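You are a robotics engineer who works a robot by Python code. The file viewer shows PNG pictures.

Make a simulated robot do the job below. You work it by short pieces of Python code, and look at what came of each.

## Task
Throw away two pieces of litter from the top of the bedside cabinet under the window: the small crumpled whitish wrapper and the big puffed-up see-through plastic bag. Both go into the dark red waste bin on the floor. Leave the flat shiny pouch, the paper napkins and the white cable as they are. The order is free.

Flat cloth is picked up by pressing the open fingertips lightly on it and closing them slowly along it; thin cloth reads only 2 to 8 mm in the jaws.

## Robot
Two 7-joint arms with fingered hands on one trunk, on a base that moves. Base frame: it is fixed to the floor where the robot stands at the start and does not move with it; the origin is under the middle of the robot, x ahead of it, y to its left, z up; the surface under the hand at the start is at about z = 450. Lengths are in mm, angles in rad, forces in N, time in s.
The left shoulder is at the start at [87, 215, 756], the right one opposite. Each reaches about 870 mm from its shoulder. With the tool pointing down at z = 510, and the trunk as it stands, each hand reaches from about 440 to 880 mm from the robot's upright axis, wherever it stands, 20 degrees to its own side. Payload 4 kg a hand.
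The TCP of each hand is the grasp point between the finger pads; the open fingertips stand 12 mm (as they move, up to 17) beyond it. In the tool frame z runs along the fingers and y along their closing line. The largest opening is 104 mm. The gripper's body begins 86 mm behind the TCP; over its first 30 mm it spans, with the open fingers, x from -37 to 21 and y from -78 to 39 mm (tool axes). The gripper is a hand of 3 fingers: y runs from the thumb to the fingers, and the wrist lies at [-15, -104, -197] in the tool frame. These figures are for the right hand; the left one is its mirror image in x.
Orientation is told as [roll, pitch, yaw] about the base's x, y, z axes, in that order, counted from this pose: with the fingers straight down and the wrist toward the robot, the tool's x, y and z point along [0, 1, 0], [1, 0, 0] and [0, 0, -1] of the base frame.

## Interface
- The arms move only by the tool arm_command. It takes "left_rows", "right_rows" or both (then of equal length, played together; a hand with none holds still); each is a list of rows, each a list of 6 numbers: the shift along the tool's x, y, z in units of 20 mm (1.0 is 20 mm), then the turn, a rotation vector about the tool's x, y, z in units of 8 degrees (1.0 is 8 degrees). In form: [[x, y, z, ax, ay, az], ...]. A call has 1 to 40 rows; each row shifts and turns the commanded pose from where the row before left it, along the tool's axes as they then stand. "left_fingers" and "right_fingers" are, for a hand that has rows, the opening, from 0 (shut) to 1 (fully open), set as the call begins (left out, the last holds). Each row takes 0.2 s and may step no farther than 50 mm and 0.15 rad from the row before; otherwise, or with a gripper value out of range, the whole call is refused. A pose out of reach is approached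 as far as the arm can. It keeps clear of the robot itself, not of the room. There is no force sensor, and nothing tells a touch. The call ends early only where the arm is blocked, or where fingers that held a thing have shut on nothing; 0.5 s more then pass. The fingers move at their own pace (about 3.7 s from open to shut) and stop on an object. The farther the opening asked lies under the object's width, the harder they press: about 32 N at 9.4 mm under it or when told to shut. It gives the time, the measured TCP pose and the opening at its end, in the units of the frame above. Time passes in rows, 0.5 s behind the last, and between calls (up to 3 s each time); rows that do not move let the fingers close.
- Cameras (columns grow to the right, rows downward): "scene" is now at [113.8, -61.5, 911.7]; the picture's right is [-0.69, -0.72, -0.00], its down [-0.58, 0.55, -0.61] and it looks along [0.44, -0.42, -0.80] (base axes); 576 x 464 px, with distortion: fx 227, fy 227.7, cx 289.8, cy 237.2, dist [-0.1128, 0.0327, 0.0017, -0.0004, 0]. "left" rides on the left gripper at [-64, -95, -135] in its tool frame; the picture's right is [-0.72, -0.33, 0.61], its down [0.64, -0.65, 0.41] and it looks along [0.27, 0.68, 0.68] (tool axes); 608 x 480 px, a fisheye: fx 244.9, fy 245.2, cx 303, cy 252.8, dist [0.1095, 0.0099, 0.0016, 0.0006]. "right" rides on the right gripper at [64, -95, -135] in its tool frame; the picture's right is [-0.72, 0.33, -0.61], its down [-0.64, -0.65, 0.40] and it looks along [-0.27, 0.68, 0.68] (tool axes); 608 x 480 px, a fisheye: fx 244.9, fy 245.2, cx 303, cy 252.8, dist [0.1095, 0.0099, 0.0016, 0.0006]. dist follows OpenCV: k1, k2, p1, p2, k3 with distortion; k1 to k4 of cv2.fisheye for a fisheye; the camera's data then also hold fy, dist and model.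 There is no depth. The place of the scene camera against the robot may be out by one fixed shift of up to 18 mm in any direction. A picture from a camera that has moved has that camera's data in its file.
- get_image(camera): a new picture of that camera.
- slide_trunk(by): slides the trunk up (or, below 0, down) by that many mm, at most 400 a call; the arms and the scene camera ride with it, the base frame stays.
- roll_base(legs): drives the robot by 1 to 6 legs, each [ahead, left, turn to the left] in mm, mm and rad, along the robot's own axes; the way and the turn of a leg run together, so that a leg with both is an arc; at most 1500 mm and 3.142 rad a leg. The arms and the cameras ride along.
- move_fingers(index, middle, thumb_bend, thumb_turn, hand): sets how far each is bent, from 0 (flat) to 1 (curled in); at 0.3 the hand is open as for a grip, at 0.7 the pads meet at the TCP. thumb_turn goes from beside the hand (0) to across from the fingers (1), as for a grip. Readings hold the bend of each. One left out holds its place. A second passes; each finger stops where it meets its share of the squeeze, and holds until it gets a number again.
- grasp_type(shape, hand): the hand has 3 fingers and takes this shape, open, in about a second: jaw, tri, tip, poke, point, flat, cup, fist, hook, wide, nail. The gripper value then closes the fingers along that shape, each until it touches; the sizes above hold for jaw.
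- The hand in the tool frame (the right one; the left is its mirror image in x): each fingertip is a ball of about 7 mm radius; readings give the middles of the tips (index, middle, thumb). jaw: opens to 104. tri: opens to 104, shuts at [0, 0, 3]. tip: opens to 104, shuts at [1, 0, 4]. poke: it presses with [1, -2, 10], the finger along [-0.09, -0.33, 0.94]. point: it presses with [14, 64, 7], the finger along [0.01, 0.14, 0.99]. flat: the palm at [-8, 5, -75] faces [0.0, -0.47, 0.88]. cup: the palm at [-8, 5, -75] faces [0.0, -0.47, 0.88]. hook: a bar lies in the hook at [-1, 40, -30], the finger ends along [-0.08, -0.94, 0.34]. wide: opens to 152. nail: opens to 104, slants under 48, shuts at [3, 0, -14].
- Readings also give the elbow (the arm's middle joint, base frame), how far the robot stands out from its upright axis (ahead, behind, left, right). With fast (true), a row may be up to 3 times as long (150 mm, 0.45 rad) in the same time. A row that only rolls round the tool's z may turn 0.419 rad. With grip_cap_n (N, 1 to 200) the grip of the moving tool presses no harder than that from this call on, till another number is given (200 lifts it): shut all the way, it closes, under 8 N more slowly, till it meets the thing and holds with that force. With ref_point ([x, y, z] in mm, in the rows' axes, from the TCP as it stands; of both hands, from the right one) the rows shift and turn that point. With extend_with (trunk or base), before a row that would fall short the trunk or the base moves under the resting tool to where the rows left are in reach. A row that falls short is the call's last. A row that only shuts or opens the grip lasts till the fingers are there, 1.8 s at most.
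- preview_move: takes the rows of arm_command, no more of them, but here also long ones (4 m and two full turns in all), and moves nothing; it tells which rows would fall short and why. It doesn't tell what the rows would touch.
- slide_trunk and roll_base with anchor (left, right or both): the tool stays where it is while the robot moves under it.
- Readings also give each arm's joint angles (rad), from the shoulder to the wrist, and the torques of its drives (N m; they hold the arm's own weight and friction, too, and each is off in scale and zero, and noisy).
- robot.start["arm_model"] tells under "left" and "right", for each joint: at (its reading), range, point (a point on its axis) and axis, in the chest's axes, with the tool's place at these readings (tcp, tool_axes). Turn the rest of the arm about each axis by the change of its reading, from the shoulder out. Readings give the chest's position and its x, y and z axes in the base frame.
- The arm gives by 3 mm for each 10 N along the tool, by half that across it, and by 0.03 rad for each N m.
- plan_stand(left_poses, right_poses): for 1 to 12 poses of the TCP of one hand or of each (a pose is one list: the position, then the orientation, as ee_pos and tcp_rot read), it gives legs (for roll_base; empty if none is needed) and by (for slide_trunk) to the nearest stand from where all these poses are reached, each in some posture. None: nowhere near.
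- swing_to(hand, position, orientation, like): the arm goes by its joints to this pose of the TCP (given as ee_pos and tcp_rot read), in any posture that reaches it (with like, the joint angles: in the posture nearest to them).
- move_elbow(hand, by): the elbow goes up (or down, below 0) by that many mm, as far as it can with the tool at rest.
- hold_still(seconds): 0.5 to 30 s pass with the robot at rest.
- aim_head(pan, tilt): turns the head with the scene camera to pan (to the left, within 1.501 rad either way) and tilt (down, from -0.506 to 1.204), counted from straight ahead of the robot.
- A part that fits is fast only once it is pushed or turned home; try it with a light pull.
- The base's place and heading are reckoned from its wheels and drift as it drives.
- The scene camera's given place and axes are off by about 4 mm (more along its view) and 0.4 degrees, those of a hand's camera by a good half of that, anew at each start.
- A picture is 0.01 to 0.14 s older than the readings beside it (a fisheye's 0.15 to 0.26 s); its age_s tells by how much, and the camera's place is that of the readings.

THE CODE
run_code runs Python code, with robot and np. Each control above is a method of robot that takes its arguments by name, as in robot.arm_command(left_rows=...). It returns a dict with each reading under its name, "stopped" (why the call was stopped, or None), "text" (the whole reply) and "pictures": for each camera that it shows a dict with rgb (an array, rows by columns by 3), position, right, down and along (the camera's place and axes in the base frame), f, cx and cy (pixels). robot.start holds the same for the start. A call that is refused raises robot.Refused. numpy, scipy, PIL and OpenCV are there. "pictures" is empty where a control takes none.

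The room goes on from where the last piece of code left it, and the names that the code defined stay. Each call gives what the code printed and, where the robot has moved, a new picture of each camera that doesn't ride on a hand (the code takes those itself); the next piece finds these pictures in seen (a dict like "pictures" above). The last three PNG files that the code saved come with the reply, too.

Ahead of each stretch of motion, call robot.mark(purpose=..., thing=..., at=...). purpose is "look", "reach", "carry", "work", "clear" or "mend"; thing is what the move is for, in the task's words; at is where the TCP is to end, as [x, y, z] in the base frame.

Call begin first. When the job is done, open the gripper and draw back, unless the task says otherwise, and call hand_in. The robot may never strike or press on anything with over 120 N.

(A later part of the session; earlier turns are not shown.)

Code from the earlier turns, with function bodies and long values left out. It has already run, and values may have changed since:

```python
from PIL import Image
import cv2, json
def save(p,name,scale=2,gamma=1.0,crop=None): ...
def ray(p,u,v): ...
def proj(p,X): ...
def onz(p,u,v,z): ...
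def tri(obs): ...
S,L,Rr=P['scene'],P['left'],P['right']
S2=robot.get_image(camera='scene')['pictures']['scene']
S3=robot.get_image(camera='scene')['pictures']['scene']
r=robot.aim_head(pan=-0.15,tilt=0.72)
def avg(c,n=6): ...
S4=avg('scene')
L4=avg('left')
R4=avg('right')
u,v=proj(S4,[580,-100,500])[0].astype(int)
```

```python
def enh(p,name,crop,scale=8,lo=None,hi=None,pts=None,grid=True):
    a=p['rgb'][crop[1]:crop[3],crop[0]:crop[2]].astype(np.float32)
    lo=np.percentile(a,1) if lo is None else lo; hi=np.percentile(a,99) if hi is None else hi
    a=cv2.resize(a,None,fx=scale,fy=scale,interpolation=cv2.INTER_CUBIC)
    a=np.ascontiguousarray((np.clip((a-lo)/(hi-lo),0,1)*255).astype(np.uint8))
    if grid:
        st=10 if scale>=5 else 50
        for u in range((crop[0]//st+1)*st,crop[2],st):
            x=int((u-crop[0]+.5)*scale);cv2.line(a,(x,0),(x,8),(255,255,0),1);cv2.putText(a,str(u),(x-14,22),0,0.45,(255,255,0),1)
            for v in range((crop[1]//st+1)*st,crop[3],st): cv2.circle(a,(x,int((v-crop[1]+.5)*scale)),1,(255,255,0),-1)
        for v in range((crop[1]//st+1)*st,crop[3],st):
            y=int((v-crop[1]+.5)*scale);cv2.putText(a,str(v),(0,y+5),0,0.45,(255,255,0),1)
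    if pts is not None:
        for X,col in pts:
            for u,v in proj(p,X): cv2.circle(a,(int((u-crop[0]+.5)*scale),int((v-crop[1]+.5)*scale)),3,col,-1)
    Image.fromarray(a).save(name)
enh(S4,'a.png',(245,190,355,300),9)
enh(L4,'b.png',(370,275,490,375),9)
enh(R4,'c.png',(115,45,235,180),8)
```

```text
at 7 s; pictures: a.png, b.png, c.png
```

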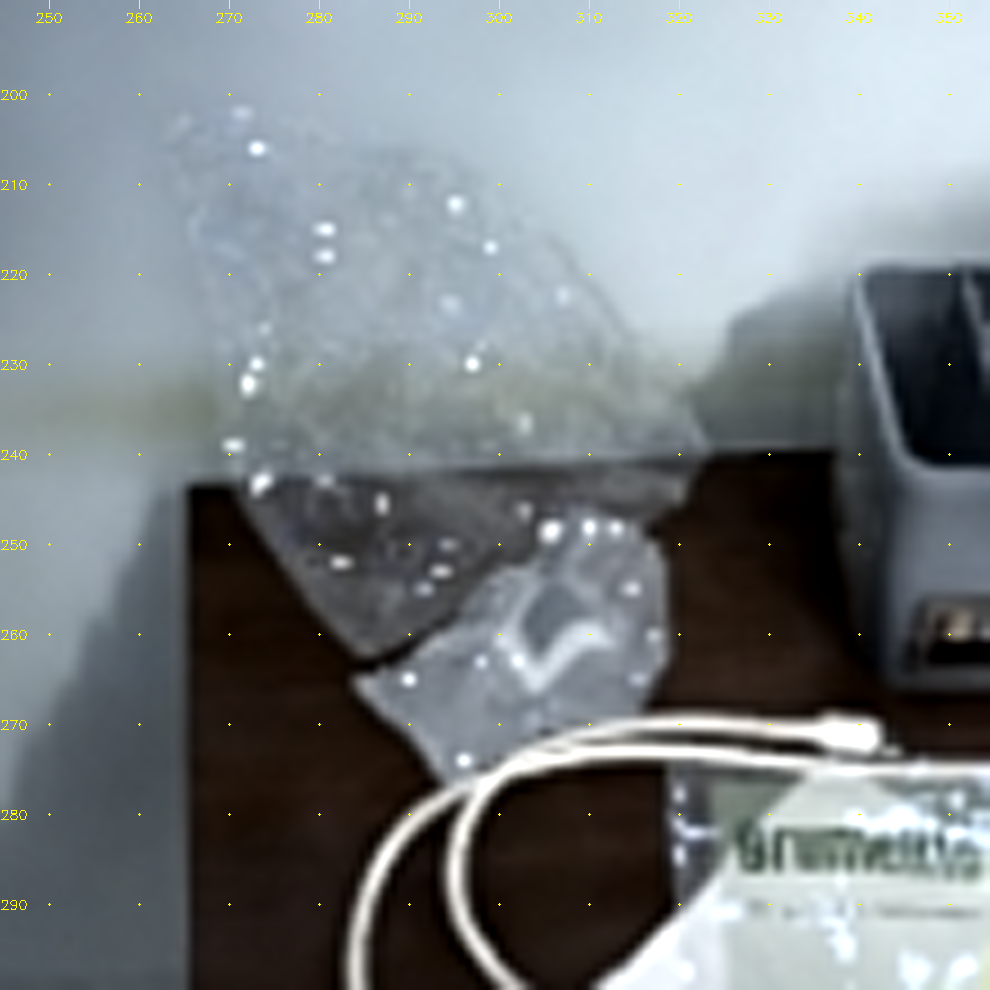

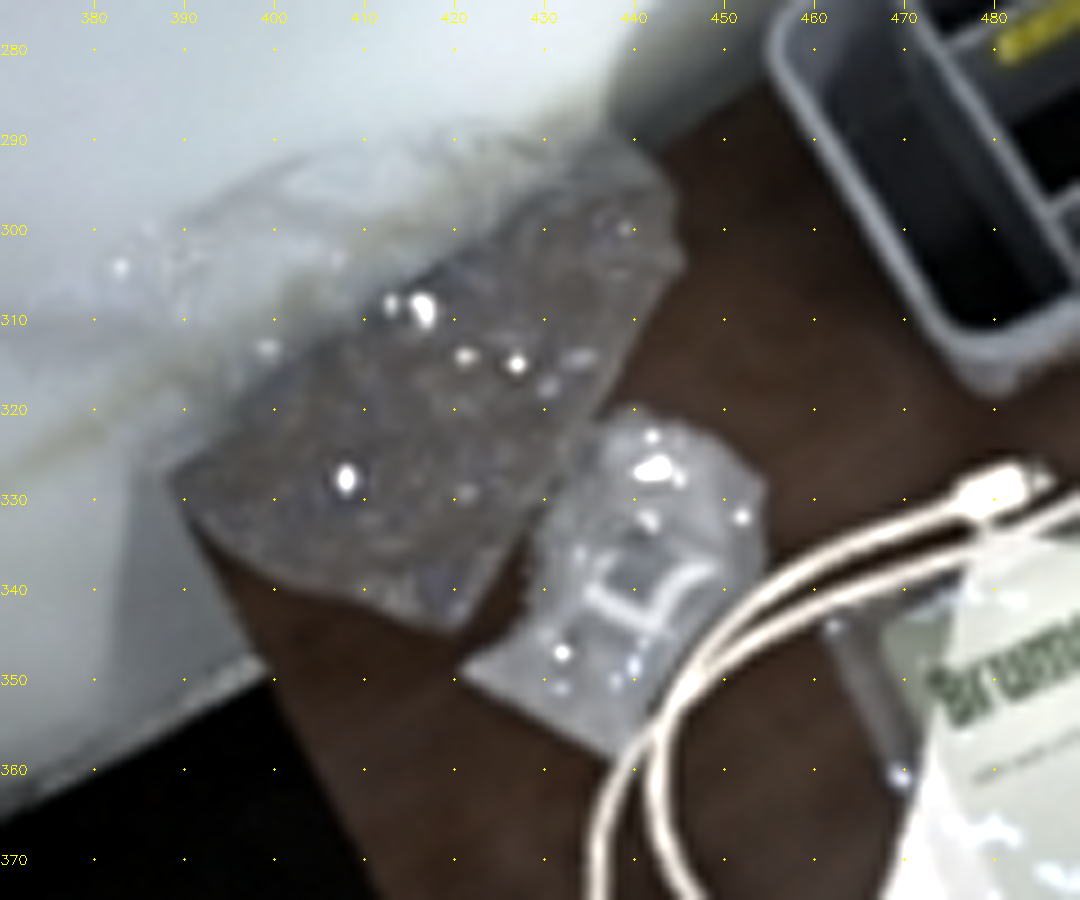

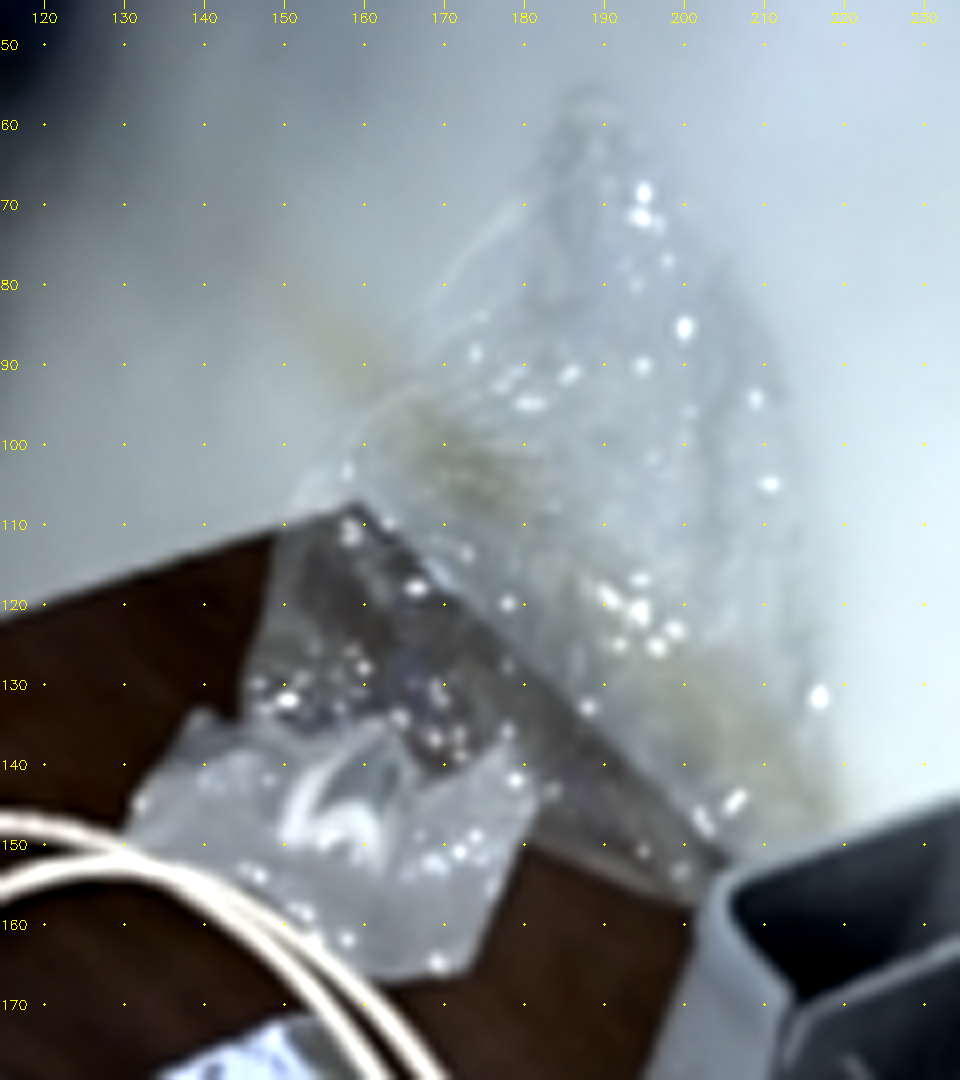

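```python
from scipy.optimize import least_squares
from scipy.spatial.transform import Rotation as Rot
obs={
'FL':{'S':(265.3,243.3),'L':(388,328),'R':(158,107),'S0':(139,230)},
'wtip':{'S':(283.5,265),'L':(420.5,349),'R':(139.5,133),'S0':(168,242)},
'wV':{'S':(304,266),'L':(441.5,344),'R':(150.5,149.5),'S0':(187.5,232.5)},
'plug1':{'S':(339.5,271),'L':(480,329),'R':(177.5,192.5)},
'NL':{'S':(266,355.5),'L':(449,448.5),'R':(0.5,172),'S0':(189.5,330)},
'NR':{'S':(531.5,324.5),'R':(299,431)},
'FR':{'S':(449,233),'L':(572,190),'S0':(307.5,146.5)},
'nap1':{'S':(332,337.5),'L':(500.5,411),'R':(67.5,224.5),'S0':(241.5,281.5)},
'nap2':{'S':(424,311.5),'L':(584,337),'R':(199,316),'S0':(308.5,221)},
'nap3':{'S':(394.5,266),'L':(535,288),'R':(242.5,251.5),'S0':(271.5,194)},
}
cams={'S':S4,'L':L4,'R':R4,'S0':S}
def adj(p,dt,dr):
    q=dict(p);q['position']=np.array(p['position'])+dt
    B=np.stack([p['right'],p['down'],p['along']],1)@Rot.from_rotvec(dr).as_matrix()
    q['right'],q['down'],q['along']=B.T;return q
names=list(obs)
X0=np.array([tri([(cams[c],*uv) for c,uv in obs[n].items()])[0] for n in names])
def mk(x): return {'S':adj(S4,x[0:3],x[3:6]),'S0':adj(S,x[0:3],x[3:6]),'L':adj(L4,x[6:9],x[9:12]),'R':adj(R4,x[12:15],x[15:18])}
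def res(x):
    C=mk(x);X=x[18:].reshape(-1,3);r=[]
    for n,Xi in zip(names,X):
        for c,uv in obs[n].items(): r+=list((proj(C[c],Xi)[0]-uv)/0.6)
    r+=list(x[0:3]/9)+list(x[3:6]/0.005)+list(x[6:9]/2.5)+list(x[9:12]/0.004)+list(x[12:15]/2.5)+list(x[15:18]/0.004)
    zs=np.array([X[names.index(k),2] for k in ['FL','NL','NR','FR']]);r+=list((zs-zs.mean())/1.0)
    return np.array(r)
sol=least_squares(res,np.r_[np.zeros(18),X0.ravel()],x_scale=np.r_[[1,1,1,.001,.001,.001]*3,np.ones(X0.size)])
print(sol.cost,sol.x[:18].reshape(3,6)*[1,1,1,1000,1000,1000])
for n,X in zip(names,sol.x[18:].reshape(-1,3)):print(n,X)
C=mk(sol.x);cal=sol.x[:18].copy()
enh(S,'a.png',(100,165,230,265),8)
```

```text
8.45758441054486 [[ 1.45  4.9  -6.02 -1.82 -0.69 -5.46]
 [-0.73 -0.43  0.23 -2.45  0.11 -2.85]
 [ 0.62  0.05  0.24 -2.96  1.52  4.69]]
FL [658.96 -13.61 453.32]
wtip [563.28 -57.46 456.01]
wV [ 541.44 -108.55  468.69]
plug1 [ 518.64 -202.08  456.63]
NL [332.13   7.59 452.64]
NR [ 291.75 -609.57  452.97]
FR [ 621.53 -627.99  453.15]
nap1 [ 347.36 -131.87  454.84]
nap2 [ 366.81 -364.47  457.12]
nap3 [ 512.27 -361.27  456.61]
at 7 s; pictures: a.png
```

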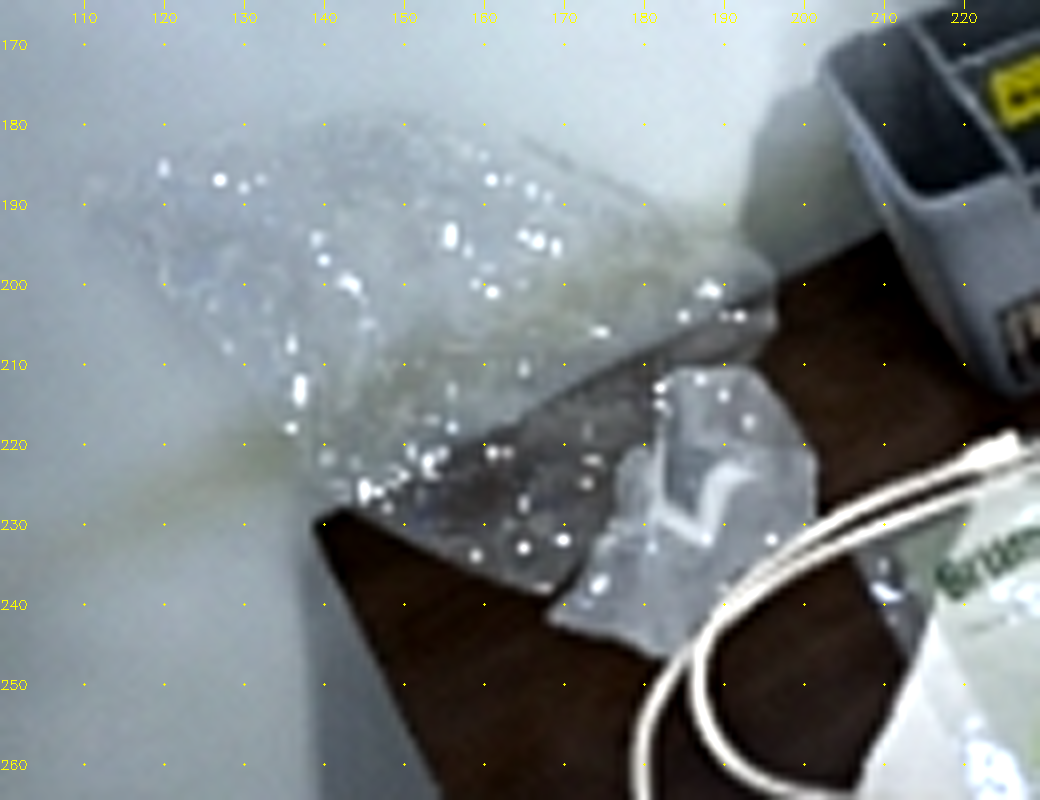

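```python
ZT=453
sil_w={'S':[(283.5,265),(289,263.5),(295,259),(298,253.5),(303,252),(305,247),(310,246),(316,247.5),(319,253),(319,262),(315.5,270),(305,275),(295,278.5),(290,271)],
'L':[(420.5,349),(428,343.5),(428.5,334),(432,326),(436,321),(440,319),(448,322),(455,328),(455,337),(449,347),(441,359.5),(438,359)],
'R':[(139.5,133),(147,134),(153,135.5),(162,133.5),(168,141),(172,141),(178,136),(182,144),(173.5,166),(161,168),(145,160),(129,151),(131,144)],
'S0':[(168,242),(173,234),(176,229),(177,221),(181,219),(182,211),(187,210),(194,210.5),(201.5,221),(201.5,230),(192,241),(184,247.5),(176,244)]}
sil_b={'S':[(263,204),(266,200),(272,200),(280,205),(290,205.5),(298,209),(308,218),(315,227),(321,234),(323.5,239.5),(320.5,245),(305,254),(286,263),(279,256),(270,243),(268,228),(265,215)],
'L':[(381,304),(384,299),(392,297),(400,292),(412,289),(424,288),(437,289),(444,295),(446,303.5),(436,321),(420,345),(411,342),(398,338),(390,330),(386,318)],
'R':[(185,57),(190,55),(194,60),(199,72),(207,78),(212,89),(216,108),(218,130),(220,146),(212,158),(201,158),(181,150),(160,143),(145,135),(145,129),(150,110),(157,100),(165,88),(172,77),(180,69)],
'S0':[(110,191),(113,185),(121,183),(134,181),(147,178),(160,180),(172,185),(183,191),(192,194),(196.5,199),(196.5,206),(183,224),(168,239),(156,235),(143,228),(137,222),(128,209),(118,200)]}
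gx,gy,gz=np.meshgrid(np.arange(480,720,2.),np.arange(-220,30,2.),np.arange(ZT,680,2.),indexing='ij')
G=np.stack([gx,gy,gz],-1).reshape(-1,3)
def carve(sil,C):
    ok=np.ones(len(G),bool)
    for c,poly in sil.items():
        m=np.zeros((480*4,608*4),np.uint8);cv2.fillPoly(m,[np.round(np.array(poly)*4).astype(np.int32)],1)
        uv=np.round(proj(C[c],G)*4).astype(int);uv=np.clip(uv,0,[608*4-1,480*4-1])
        ok&=m[uv[:,1],uv[:,0]]>0
    return G[ok]
Hw=carve(sil_w,C);Hb=carve(sil_b,C)
for H in (Hw,Hb):
    print(H.min(0),H.max(0),H.mean(0))
    for z in np.unique(H[:,2])[::5]:
        q=H[H[:,2]==z][:,:2].astype(np.float32)
        rc=cv2.minAreaRect(q);print(z,q.min(0),q.max(0),np.round(rc[0]),np.round(rc[1]),round(rc[2]))
def ortho(p,z,xr=(440,720),yr=(-280,40),s=3):
    xs=np.arange(xr[1],xr[0],-1/s);ys=np.arange(yr[1],yr[0],-1/s)
    X,Y=np.meshgrid(xs,ys,indexing='ij')
    uv=proj(p,np.stack([X.ravel(),Y.ravel(),np.full(X.size,z)],1)).astype(np.float32).reshape(*X.shape,2)
    a=cv2.remap(p['rgb'].astype(np.float32),uv[...,0],uv[...,1],cv2.INTER_CUBIC)
    a=np.ascontiguousarray((255*(np.clip(a,0,255)/255)**0.7).astype(np.uint8))
    f=lambda x,y:(int((yr[1]-y)*s),int((xr[1]-x)*s))
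    st=20 if s>=2 else (100 if s>0.6 else 200)
    for x in range(-(-xr[0]//st)*st,xr[1],st):
        cv2.putText(a,str(x),(0,f(x,0)[1]+4),0,0.4,(255,255,0))
        for y in range(-(-yr[0]//st)*st,yr[1],st): cv2.circle(a,f(x,y),1,(255,255,0),-1)
    for y in range(-(-yr[0]//st)*st,yr[1],st): cv2.putText(a,str(y),(f(0,y)[0]-14,12),0,0.4,(255,255,0))
    return a,f
a,f=ortho(C['L'],ZT)
for H,zs in ((Hw,[455,467,479,491]),(Hb,[455,485,515,545,575])):
    for z,col in zip(zs,[(255,0,0),(0,255,0),(0,128,255),(255,0,255),(0,255,255)]):
        q=H[H[:,2]==z][:,:2]
        if len(q):
            h=cv2.convexHull(np.array([f(*t) for t in q]));cv2.polylines(a,[h],True,col)
Image.fromarray(a).save('a.png')
```

```text
[ 512. -154.  453.] [598. -60. 539.] [ 550.13 -115.65  478.13]
453.0 [ 522. -152.] [598. -60.] [ 557. -109.] [62. 83.] 27
463.0 [ 514. -154.] [596. -64.] [ 555. -110.] [61. 85.] 27
473.0 [ 512. -154.] [594. -70.] [ 553. -112.] [60. 83.] 27
483.0 [ 512. -152.] [590. -78.] [ 552. -114.] [57. 80.] 27
493.0 [ 512. -150.] [588. -84.] [ 544. -120.] [50. 85.] 48
503.0 [ 512. -148.] [578. -92.] [ 539. -122.] [41. 74.] 45
513.0 [ 512. -146.] [562. -98.] [ 533. -122.] [29. 60.] 35
523.0 [ 514. -142.] [ 538. -112.] [ 529. -125.] [17. 35.] 23
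533.0 [ 520. -138.] [ 528. -130.] [ 525. -133.] [ 6. 10.] 27
[ 546. -186.  453.] [718. -26. 629.] [635.6  -94.89 512.94]
453.0 [ 576. -184.] [718. -28.] [ 666. -103.] [146. 146.] 20
463.0 [ 572. -186.] [718. -28.] [ 664. -101.] [148. 150.] 21
473.0 [ 570. -184.] [718. -28.] [662. -99.] [149. 152.] 21
483.0 [ 568. -180.] [718. -26.] [658. -96.] [150. 151.] 21
493.0 [ 566. -178.] [718. -26.] [654. -94.] [149. 142.] 23
503.0 [ 564. -174.] [714. -28.] [650. -93.] [146. 135.] 21
513.0 [ 562. -168.] [708. -30.] [646. -93.] [144. 127.] 21
523.0 [ 560. -164.] [704. -32.] [642. -93.] [141. 119.] 21
533.0 [ 558. -160.] [700. -36.] [638. -93.] [139. 110.] 21
543.0 [ 558. -154.] [696. -38.] [634. -92.] [137.  99.] 23
553.0 [ 556. -148.] [690. -40.] [629. -90.] [135.  89.] 23
563.0 [ 554. -142.] [686. -44.] [625. -90.] [133.  78.] 24
573.0 [ 554. -138.] [680. -48.] [621. -89.] [130.  66.] 23
583.0 [ 552. -132.] [672. -50.] [616. -89.] [127.  55.] 24
593.0 [ 550. -126.] [656. -52.] [608. -89.] [116.  43.] 28
603.0 [ 550. -122.] [640. -54.] [599. -90.] [104.  32.] 29
613.0 [ 548. -116.] [618. -62.] [587. -92.] [83. 22.] 30
623.0 [ 548. -110.] [590. -82.] [570. -98.] [50.  8.] 30
at 7 s; pictures: a.png
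```

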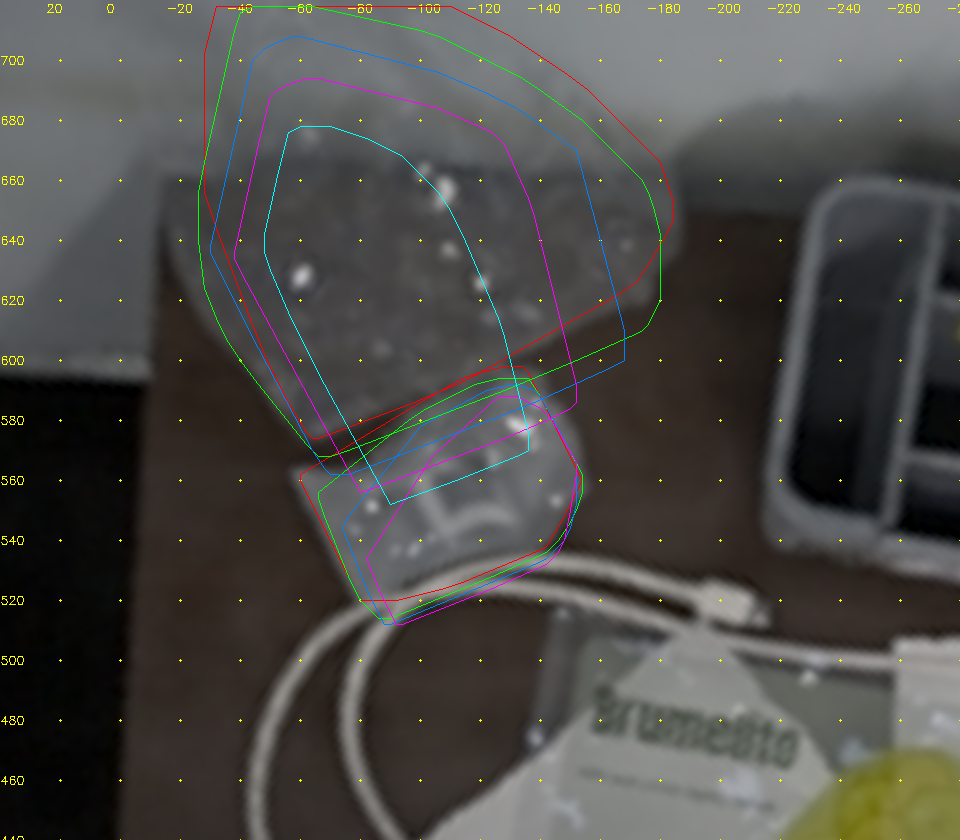

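```python
def T(name,**k): 
    r=tri([(C[c],*uv) for c,uv in k.items()]);print(name,r[0],np.array(r[1]));return r[0]
T('apex',S=(266,202),L=(383,302),R=(188,57),S0=(112,188))
T('shoulder',S=(291,206),R=(209,81),S0=(147,178))
T('bag front corner',S=(286,263),L=(420,345),R=(145,133),S0=(168,239))
T('bag right corner',S=(320.5,245),L=(446,303.5),S0=(196,206),R=(201,158))
T('bar1 base',S=(358,120),L=(418,179),R=(359,53),S0=(169,57))
T('bar2 base',S=(402,121),L=(469,137),R=(405,107),S0=(218,47))
T('w peak right',S=(307,247),L=(439,321),R=(178,136),S0=(183,211))
T('w peak mid',S=(304,253),L=(436,335),R=(162,134),S0=(181,219))
T('w corner',S=(319,262),L=(455,336),R=(173,166),S0=(201.5,222))
T('cable cross',S=(300,276),L=(444,353),R=(132,152),S0=(190,240))
T('curtain tip',S=(253,143),L=(331,320),S0=(38,116))
T('curtain tip2',S=(237,166),L=(337,410),S0=(29,153))
T('bed bolt',S=(200,297),R=(71,109),S0=(97.5,321))
T('caddy FL top',S=(340,220),L=(456,278),R=(237,144),S0=(203,173))
T('caddy NL top',S=(346,241),L=(477,314),R=(205,155),S0=(214,190))
# lines along the wall: planes from two cameras
def line(a,b):
    Ns=[];
    for c,p1,p2 in (a,b):
        o,d1=ray(C[c],*p1);o,d2=ray(C[c],*p2);n=np.cross(d1,d2);Ns.append((n,n@o))
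    for y in (0,-100,-300):
        print(np.linalg.solve(np.array([Ns[0][0],Ns[1][0],[0,1,0]]),[Ns[0][1],Ns[1][1],y]))
print('sill edge');line(('S',(260,129),(500,131)),('L',(305,297),(570,88)))
print('stain');line(('S',(250,236),(335,232)),('L',(372,326),(436,286)))
print('skirting top');line(('S',(212,306),(265,304)),('L',(372,364),(399,350)))
```

```text
apex [672.4 -36.4 587.4] [11.7 27.6  5.1 12. ]
shoulder [666.  -96.7 577.4] [4.1 3.1 5.2]
bag front corner [571.8 -62.9 455.7] [2.1 0.9 1.6 1.2]
bag right corner [ 618.1 -174.6  462.4] [1.1 2.3 2.3 0.6]
bar1 base [ 718.4 -268.8  783.6] [0.3 1.8 3.7 2.2]
bar2 base [ 712.4 -387.4  782.5] [1.  2.3 2.2 0.8]
w peak right [ 584.4 -129.7  497.2] [5.5 7.2 2.2 1.2]
w peak mid [ 559.6 -111.7  500.5] [1.4 1.  1.  1.3]
w corner [ 544.2 -152.2  470.4] [2.7 9.  9.  1.3]
cable cross [516.7 -97.2 464.3] [4.7 6.  6.4 5.3]
curtain tip [618.6  -7.2 769.6] [0.6 1.8 2.3]
curtain tip2 [484.8  22.3 781.8] [ 3.3 16.9 13.7]
bed bolt [598.2 213.6 306.2] [0.7 0.4 0.3]
caddy FL top [ 624.5 -224.5  545.1] [0.9 2.5 2.2 1.6]
caddy NL top [ 535.6 -209.3  550.9] [0.9 1.3 2.6 2. ]
sill edge
[681.74   0.   779.51]
[ 675.12 -100.    779.69]
[ 661.88 -300.    780.05]
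stain
[685.58   0.   464.96]
[ 675.99 -100.    466.86]
[ 656.8  -300.    470.65]
skirting top
[667.53   0.   110.97]
[ 657.52 -100.    112.83]
[ 637.49 -300.    116.54]
at 7 s; pictures: none, as the robot has not moved
```

```python
for uv in [(253,143),(236,147),(237,166),(222,181),(195,189),(182,184),(177,171),(150,186),(120,184),(103,160),(42,187)]:
    X=onz(C['S'],*uv,770);print(uv,X,proj(C['L'],X)*2)
X=T('apex',S=(266,202),R=(188,57),S0=(112,188));print(proj(C['L'],X))
X=T('shoulder',S=(291,206),R=(209,81),S0=(147,178));print(proj(C['L'],X))
print('left bed',[onz(C['S'],*uv,z) for uv,z in [((163,250),520),((201,330),200),((186,378),150),((165,455),150)]])
print('right bed',[onz(S3,*uv,0) for uv in [(550,285),(233,252)]],onz(C['R'],352,415,0))
# flatten L picture to see the bag's outline
def flat(p,name,crop,scale=9,sig=12,amp=14):
    a=p['rgb'].astype(np.float32);g=a-cv2.medianBlur(np.clip(a,0,255).astype(np.uint8),2*sig+1)
    q=dict(p);q['rgb']=g;enh(q,name,crop,scale,-amp,amp)
L5=avg('left',16)
flat(L5,'a.png',(360,270,470,365),sig=6)
```

```text
(253, 143) [617.21  -6.65 770.  ] [[663.89 640.62]]
(236, 147) [600.13  26.73 770.  ] [[641.61 679.29]]
(237, 166) [508.84  21.56 770.  ] [[691.82 779.26]]
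(222, 181) [459.58  41.68 770.  ] [[697.49 854.05]]
(195, 189) [442.45  77.82 770.  ] [[667.37 894.45]]
(182, 184) [461.41 100.07 770.  ] [[635.32 879.59]]
(177, 171) [509.25 118.67 770.  ] [[597.64 829.32]]
(150, 186) [465.02 148.11 770.  ] [[589.09 893.9 ]]
(120, 184) [482.08 200.06 770.  ] [[540.65 891.2 ]]
(103, 160) [594.45 280.85 770.  ] [[461.78 802.4 ]]
(42, 187) [498.03 328.54 770.  ] [[453.1  907.49]]
apex [681.5 -24.8 583.3] [2.8 0.8 2. ]
[[368.21 309.06]]
shoulder [666.  -96.7 577.4] [4.1 3.1 5.2]
[[396.84 296.43]]
left bed [array([601.71, 254.62, 520.  ]), array([539.11, 231.65, 200.  ]), array([407.62, 277.5 , 150.  ]), array([226.53, 301.61, 150.  ])]
right bed [array([-1464.36, -1084.41,     0.  ]), array([  524.16, -1269.59,     0.  ])] [  504.46 -1212.75     0.  ]
at 7 s; pictures: a.png
```

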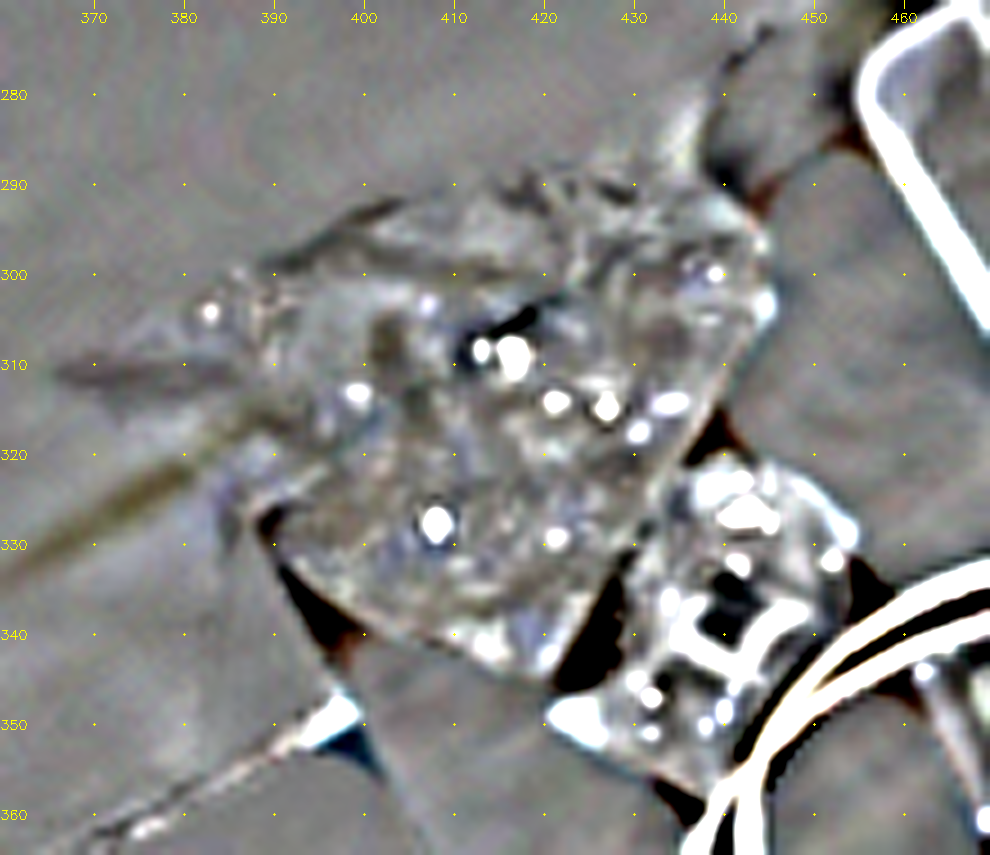

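```python
hem=[(253,143),(236,147),(237,166),(222,181),(195,189),(182,184),(177,171),(150,186),(120,184),(103,160),(42,187)]
pts=[(np.array([onz(C['S'],*uv,z) for uv in hem]),col) for z,col in [(770,(255,0,0)),(745,(0,255,0)),(720,(255,255,0))]]
q=dict(C['L']);q['rgb']=255*(L5['rgb']/255)**0.5
enh(q,'a.png',(100,250,400,480),4,pts=pts)
q=dict(C['S0']);q['rgb']=255*(q['rgb']/255)**0.5
enh(q,'b.png',(0,50,200,250),4,pts=pts)
for p_,c in pts: print(p_.round())
```

```text
[[617.  -7. 770.]
 [600.  27. 770.]
 [509.  22. 770.]
 [460.  42. 770.]
 [442.  78. 770.]
 [461. 100. 770.]
 [509. 119. 770.]
 [465. 148. 770.]
 [482. 200. 770.]
 [594. 281. 770.]
 [498. 329. 770.]]
[[693.  -6. 745.]
 [673.  33. 745.]
 [567.  27. 745.]
 [510.  50. 745.]
 [490.  92. 745.]
 [512. 118. 745.]
 [567. 140. 745.]
 [516. 174. 745.]
 [536. 234. 745.]
 [666. 328. 745.]
 [554. 384. 745.]]
[[769.  -5. 720.]
 [746.  39. 720.]
 [625.  32. 720.]
 [560.  59. 720.]
 [537. 107. 720.]
 [562. 136. 720.]
 [626. 161. 720.]
 [567. 200. 720.]
 [590. 269. 720.]
 [738. 376. 720.]
 [611. 439. 720.]]
at 7 s; pictures: a.png, b.png
```

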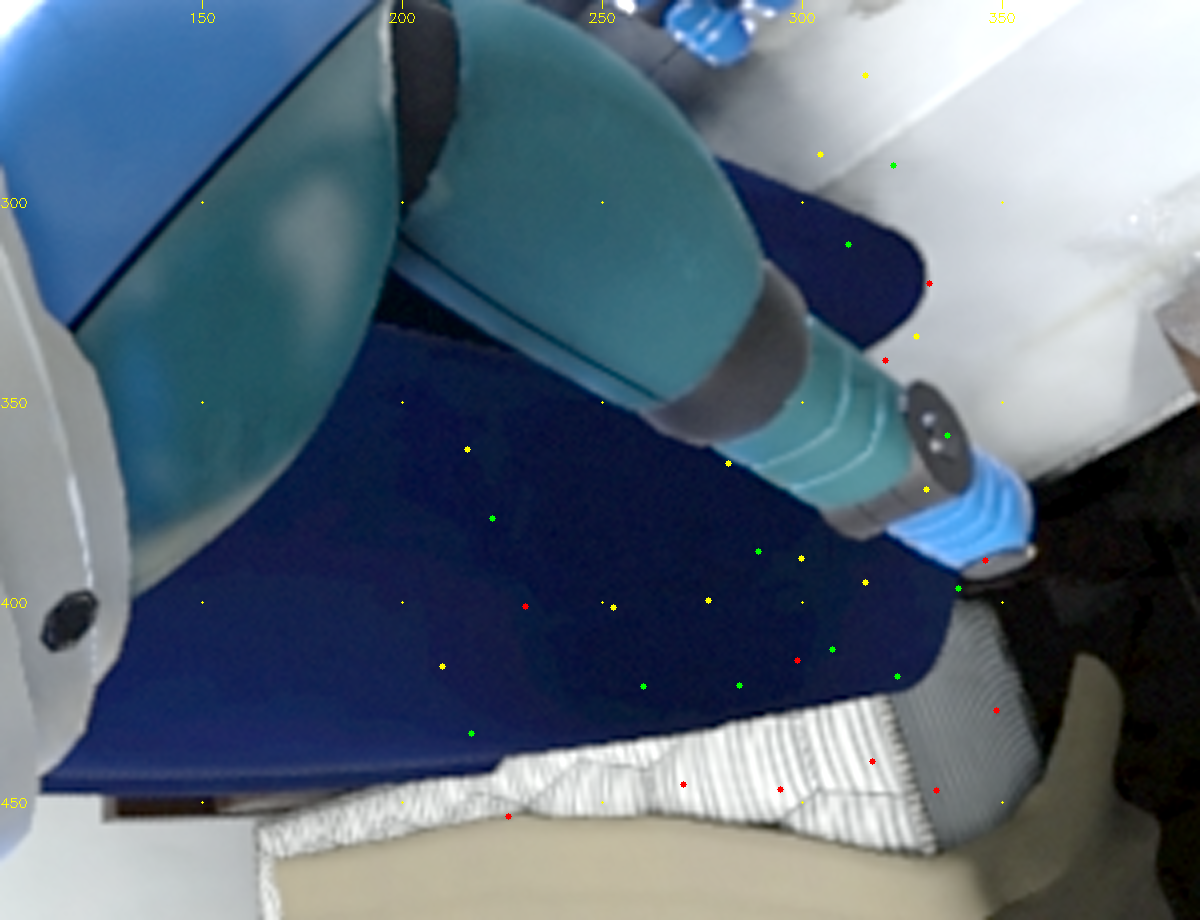

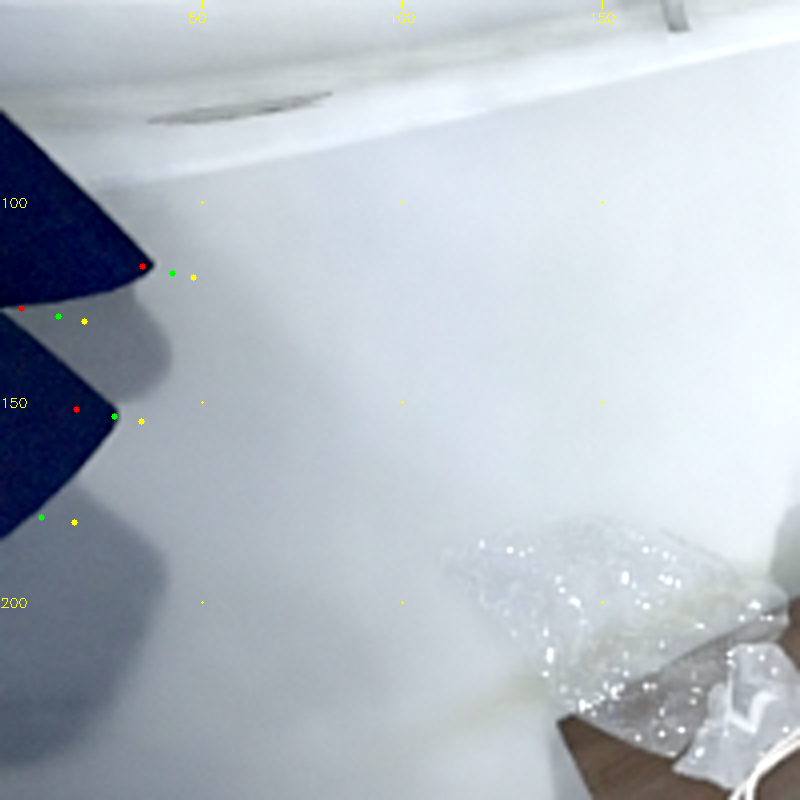

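```python
from scipy.spatial.transform import Slerp, RotationSpline
from scipy.interpolate import PchipInterpolator, CubicSpline
R0=np.array([[0,1,0],[1,0,0],[0,0,-1.]]).T
def rpy2R(r): return Rot.from_euler('xyz',r).as_matrix()@R0
def R2rpy(R): return Rot.from_matrix(R@R0.T).as_euler('xyz')
ST={'r':r}
def pose(h): r=ST['r'];return np.array(r[h+'_ee_pos'],float),rpy2R(r[h+'_tcp_rot'])
def ori(yaw,ty=0,tx=0): # degrees; yaw about base z, then turns about the tool's y and x
    return rpy2R([0,0,np.radians(yaw)])@Rot.from_euler('y',ty,degrees=True).as_matrix()@Rot.from_euler('x',tx,degrees=True).as_matrix()
def path(h,wps,n=None,v=32,w=0.11,start=None):
    p0,Q0=start or pose(h)
    Ps=np.array([p0]+[a for a,b in wps],float);Rs=Rot.from_matrix([Q0]+[b for a,b in wps])
    d=[max(np.linalg.norm(Ps[i+1]-Ps[i])/v,(Rs[i].inv()*Rs[i+1]).magnitude()/w,1e-3) for i in range(len(wps))]
    t=np.r_[0,np.cumsum(d)]
    if n is None: n=max(2,int(np.ceil(t[-1]))+2)
    k=np.arange(n);vel=np.minimum(1,np.minimum(k+1,n-k)/3);s=np.clip(np.cumsum(vel)/vel.sum()*t[-1],0,t[-1])
    pp=PchipInterpolator(t,Ps)(s);rr=Slerp(t,Rs)(s).as_matrix()
    rows=[];p,Q=p0,Q0
    for a,b in zip(pp,rr):
        rows.append([float(x) for x in np.r_[Q.T@(a-p)/20,np.degrees(Rot.from_matrix(Q.T@b).as_rotvec())/8]]);p,Q=a,b
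    return rows
def show(r):
    ST['r']=r
    print('stopped',r['stopped'],'t',r['clock'],'base',r['robot x, y, heading'],'chest',r['chest position'],'out',r['stands out'])
    for h in('left','right'): print(h,r[h+'_ee_pos'],r[h+'_tcp_rot'],'w',r[h+'_grip_width'],'bend',r[h+'_bend'],'elbow',r[h+'_elbow'],'\n  q',r[h+'_joint angles'],'tau',r[h+'_joint torques'])
def parts(h,p,Q):
    m=1 if h=='right' else -1
    return {k:(np.array(p)+Q@np.array([m*v[0],v[1],v[2]])).round() for k,v in dict(wrist=(-15,-104,-197),cam=(64,-95,-135),idx=(6,59,3),mid=(-11,59,4),th=(0,-60,2)).items()}
Q1=ori(-40,8);p1=[535,-115,640]
print(Q1,parts('left',p1,Q1))
print(parts('left',[555,-108,468],ori(-67,10)))
rows=path('left',[(p1,Q1)]);print(len(rows))
pv=robot.preview_move(left_rows=rows);print(pv['text'])
pv=robot.preview_move(left_rows=path('left',[(p1,Q1),([555,-108,468],ori(-67,10))]));print(pv['text'])
```

```text
[[ 0.64  0.77  0.09]
 [ 0.76 -0.64  0.11]
 [ 0.14  0.   -0.99]] {'wrist': array([447., -58., 837.]), 'cam': array([ 409., -117.,  765.]), 'idx': array([ 577., -157.,  636.]), 'mid': array([ 588., -144.,  638.]), 'th': array([489., -76., 638.])}
{'wrist': array([496., -20., 665.]), 'cam': array([438., -54., 590.]), 'idx': array([ 573., -164.,  464.]), 'mid': array([ 589., -158.,  466.]), 'th': array([532., -53., 466.])}
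13
every row is in reach
left fingertips at the last pose, as now bent (base frame): [[574.0, -155.0, 638.0], [586.0, -143.0, 639.0], [488.0, -76.0, 639.0]]
every row is in reach
left fingertips at the last pose, as now bent (base frame): [[571.0, -162.0, 465.0], [587.0, -156.0, 467.0], [531.0, -52.0, 467.0]]
at 7 s; pictures: scene
```

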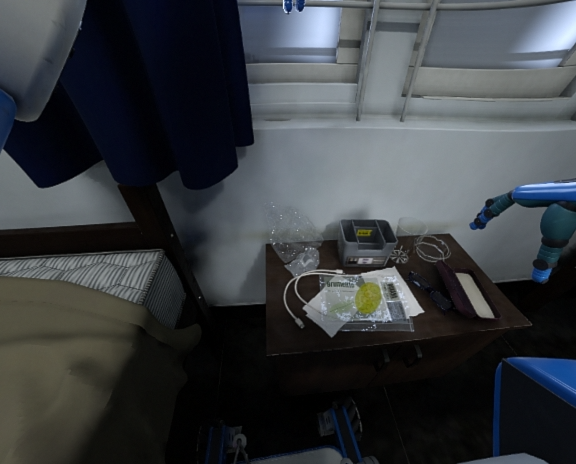

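```python
robot.mark(purpose='reach',thing='small crumpled whitish wrapper',at=[555,-108,470])
Q1=ori(-48,6);p1=[540,-112,625]
show(robot.arm_command(left_rows=path('left',[(p1,Q1)])))
def snap(c,n=6):
    p=avg(c,n);i={'scene':0,'left':6,'right':12}[c];return adj(p,cal[i:i+3] if c=='scene' else np.zeros(3),cal[i+3:i+6])
C['L1']=snap('left')
save(C['L1'],'a.png',2,0.7)
def zoom(p,name,X,hw=70,scale=7,**k):
    u,v=proj(p,X)[0].astype(int);H,W=p['rgb'].shape[:2]
    enh(p,name,(max(0,u-hw),max(0,v-hw),min(W,u+hw),min(H,v+hw)),scale,**k)
zoom(C['L1'],'b.png',[610,-100,510],85,6)
```

```text
stopped None t 10.8 base [3.6, -1.6, 0.002] chest [1.3, -1.3, 723.2] out [602.0, 305.0, 333.0, 610.0]
left [538.2, -110.1, 624.6] [0.103, -0.002, -0.842] w 103.6 bend [0.3, 0.3, 0.3, 0.97] elbow [408.4, 275.2, 751.6] 
  q [1.494, 0.55, -1.03, 1.744, 1.154, -1.325, 0.616] tau [15.68, 3.75, 7.52, 0.07, -0.4, 0.41, -0.09]
right [335.5, -388.2, 691.5] [0.002, 0.002, 0.002] w 103.5 bend [0.3, 0.3, 0.3, 0.97] elbow [-12.1, -539.6, 730.5] 
  q [-0.702, 1.414, 1.323, 2.37, 1.686, -1.506, 0.529] tau [1.23, 7.73, 5.03, -2.29, -0.27, 0.53, 0.13]
at 11 s; pictures: scene, a.png, b.png
```

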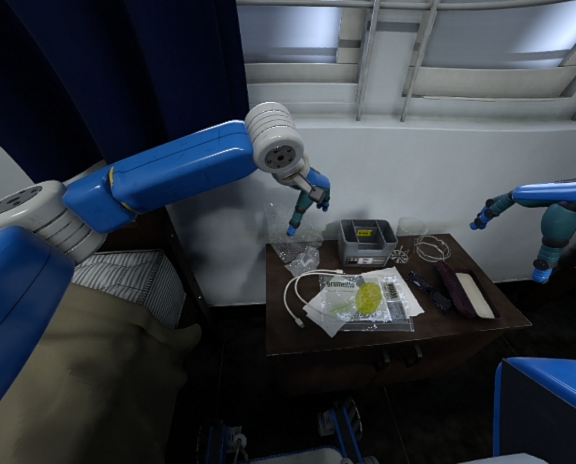

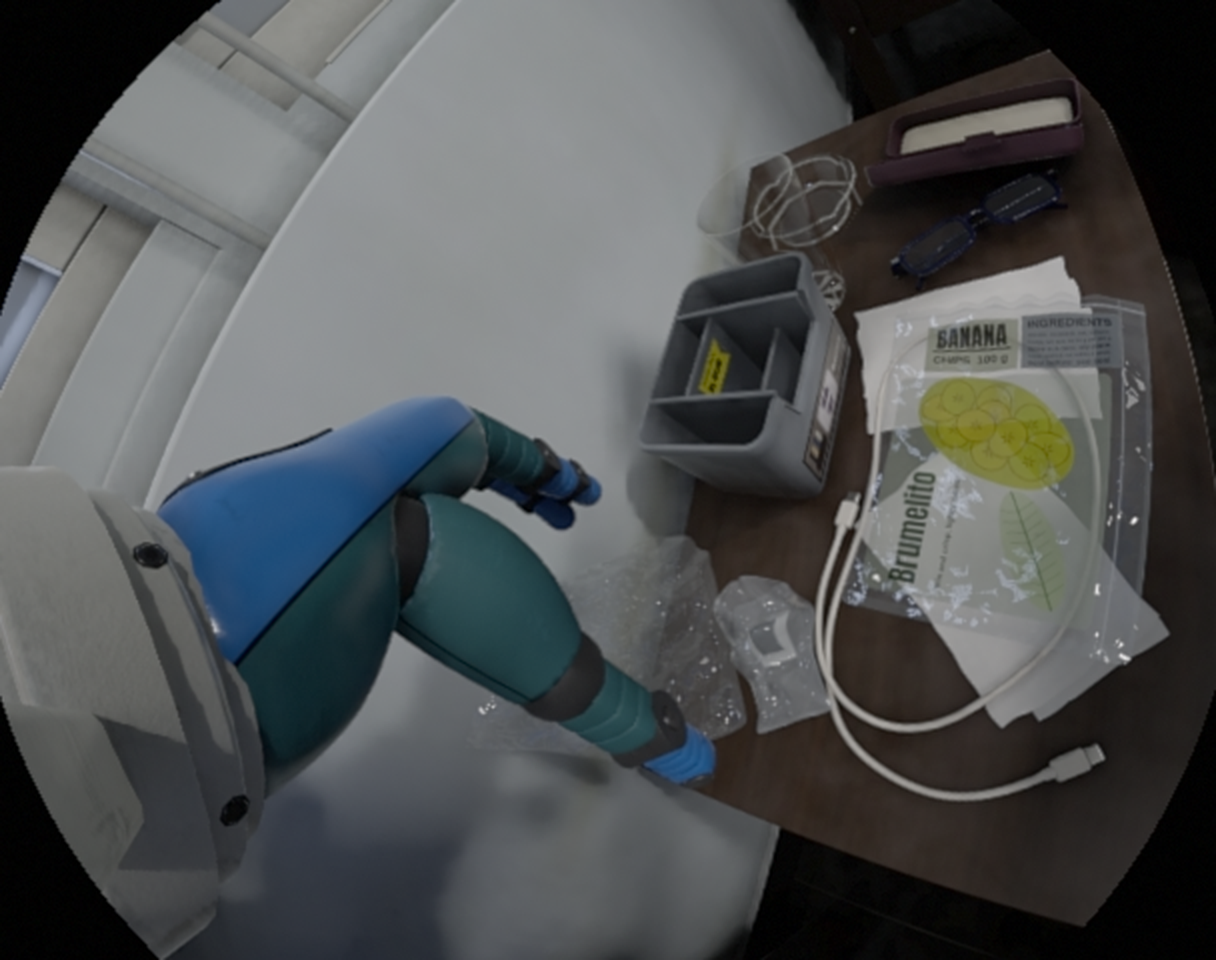

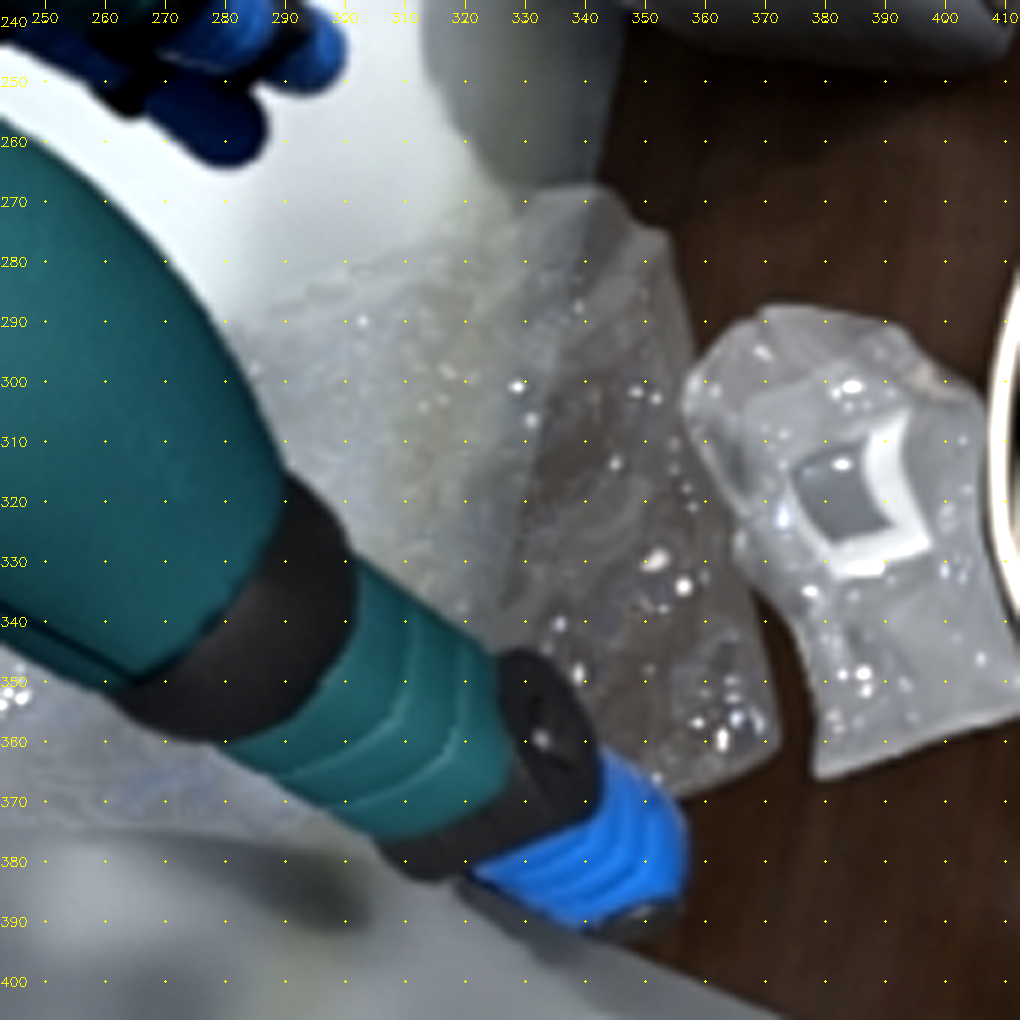

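```python
C['R1']=snap('right',12)
T('tip',L1=(378.5,366),R=(139.5,133),S=(283.5,265),L=(420.5,349))
T('V',L1=(396.5,327),R=(150.5,149.5),S=(304,266),L=(441.5,344))
T('V right end',L1=(392,306),R=(161,152),S=(311.5,260.5),L=(448.5,338))
T('V left end',L1=(381,330),R=(156.5,139),S=(300.5,259.5),L=(435.5,340.5))
T('dark far right',L1=(374.5,314),R=(165,140),S=(307,254),L=(440,334))
T('peak right',L1=(357,303),R=(178,136),S=(307,247))
T('corner right-back',L1=(370,288),R=(182,144),S=(315,247.5))
T('corner right-mid',L1=(392,291),R=(173,166),S=(319,260),L=(455,329))
T('bag front',L1=(372.5,361),S=(286,263),L=(420,345))
T('bag right',L1=(354,275),S=(320.5,245),L=(446,303.5))
T('bag right2',L1=(342,267),S=(323.5,239.5),L=(443,294))
T('bag apex',L1=(235,372),S=(263,204),L=(368,309),R=(185,57))
enh(C['L1'],'a.png',(345,275,430,375),10)
enh(C['R1'],'b.png',(120,120,195,180),13)
flat(C['L1'],'c.png',(215,250,390,400),6,sig=10)
```

```text
tip [562.8 -57.3 456.4] [1.4 1.  0.7 0.3]
V [ 540.9 -108.5  468.5] [1.4 0.5 0.5 0.7]
V right end [ 542.2 -130.4  483. ] [0.3 1.1 2.3 1.1]
V left end [ 554.9 -102.3  481.3] [2.  3.4 1.1 0.6]
dark far right [ 558.8 -119.7  493.6] [1.6 0.9 0.6 1.1]
peak right [ 584.1 -127.1  496.2] [2.7 2.  2.7]
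corner right-back [ 569.6 -146.7  501.5] [4.9 3.1 4. ]
corner right-mid [ 554.6 -155.   463.4] [2.4 3.1 4.6 1.9]
bag front [571.4 -62.8 455.2] [1.1 2.  1.1]
bag right [ 616.8 -175.1  463.6] [1.1 1.7 1.4]
bag right2 [ 639.7 -187.2  464.7] [0.7 1.5 1.7]
bag apex [683.7 -18.4 578.3] [2.3 1.6 4.8 1.8]
at 11 s; pictures: a.png, b.png, c.png
```

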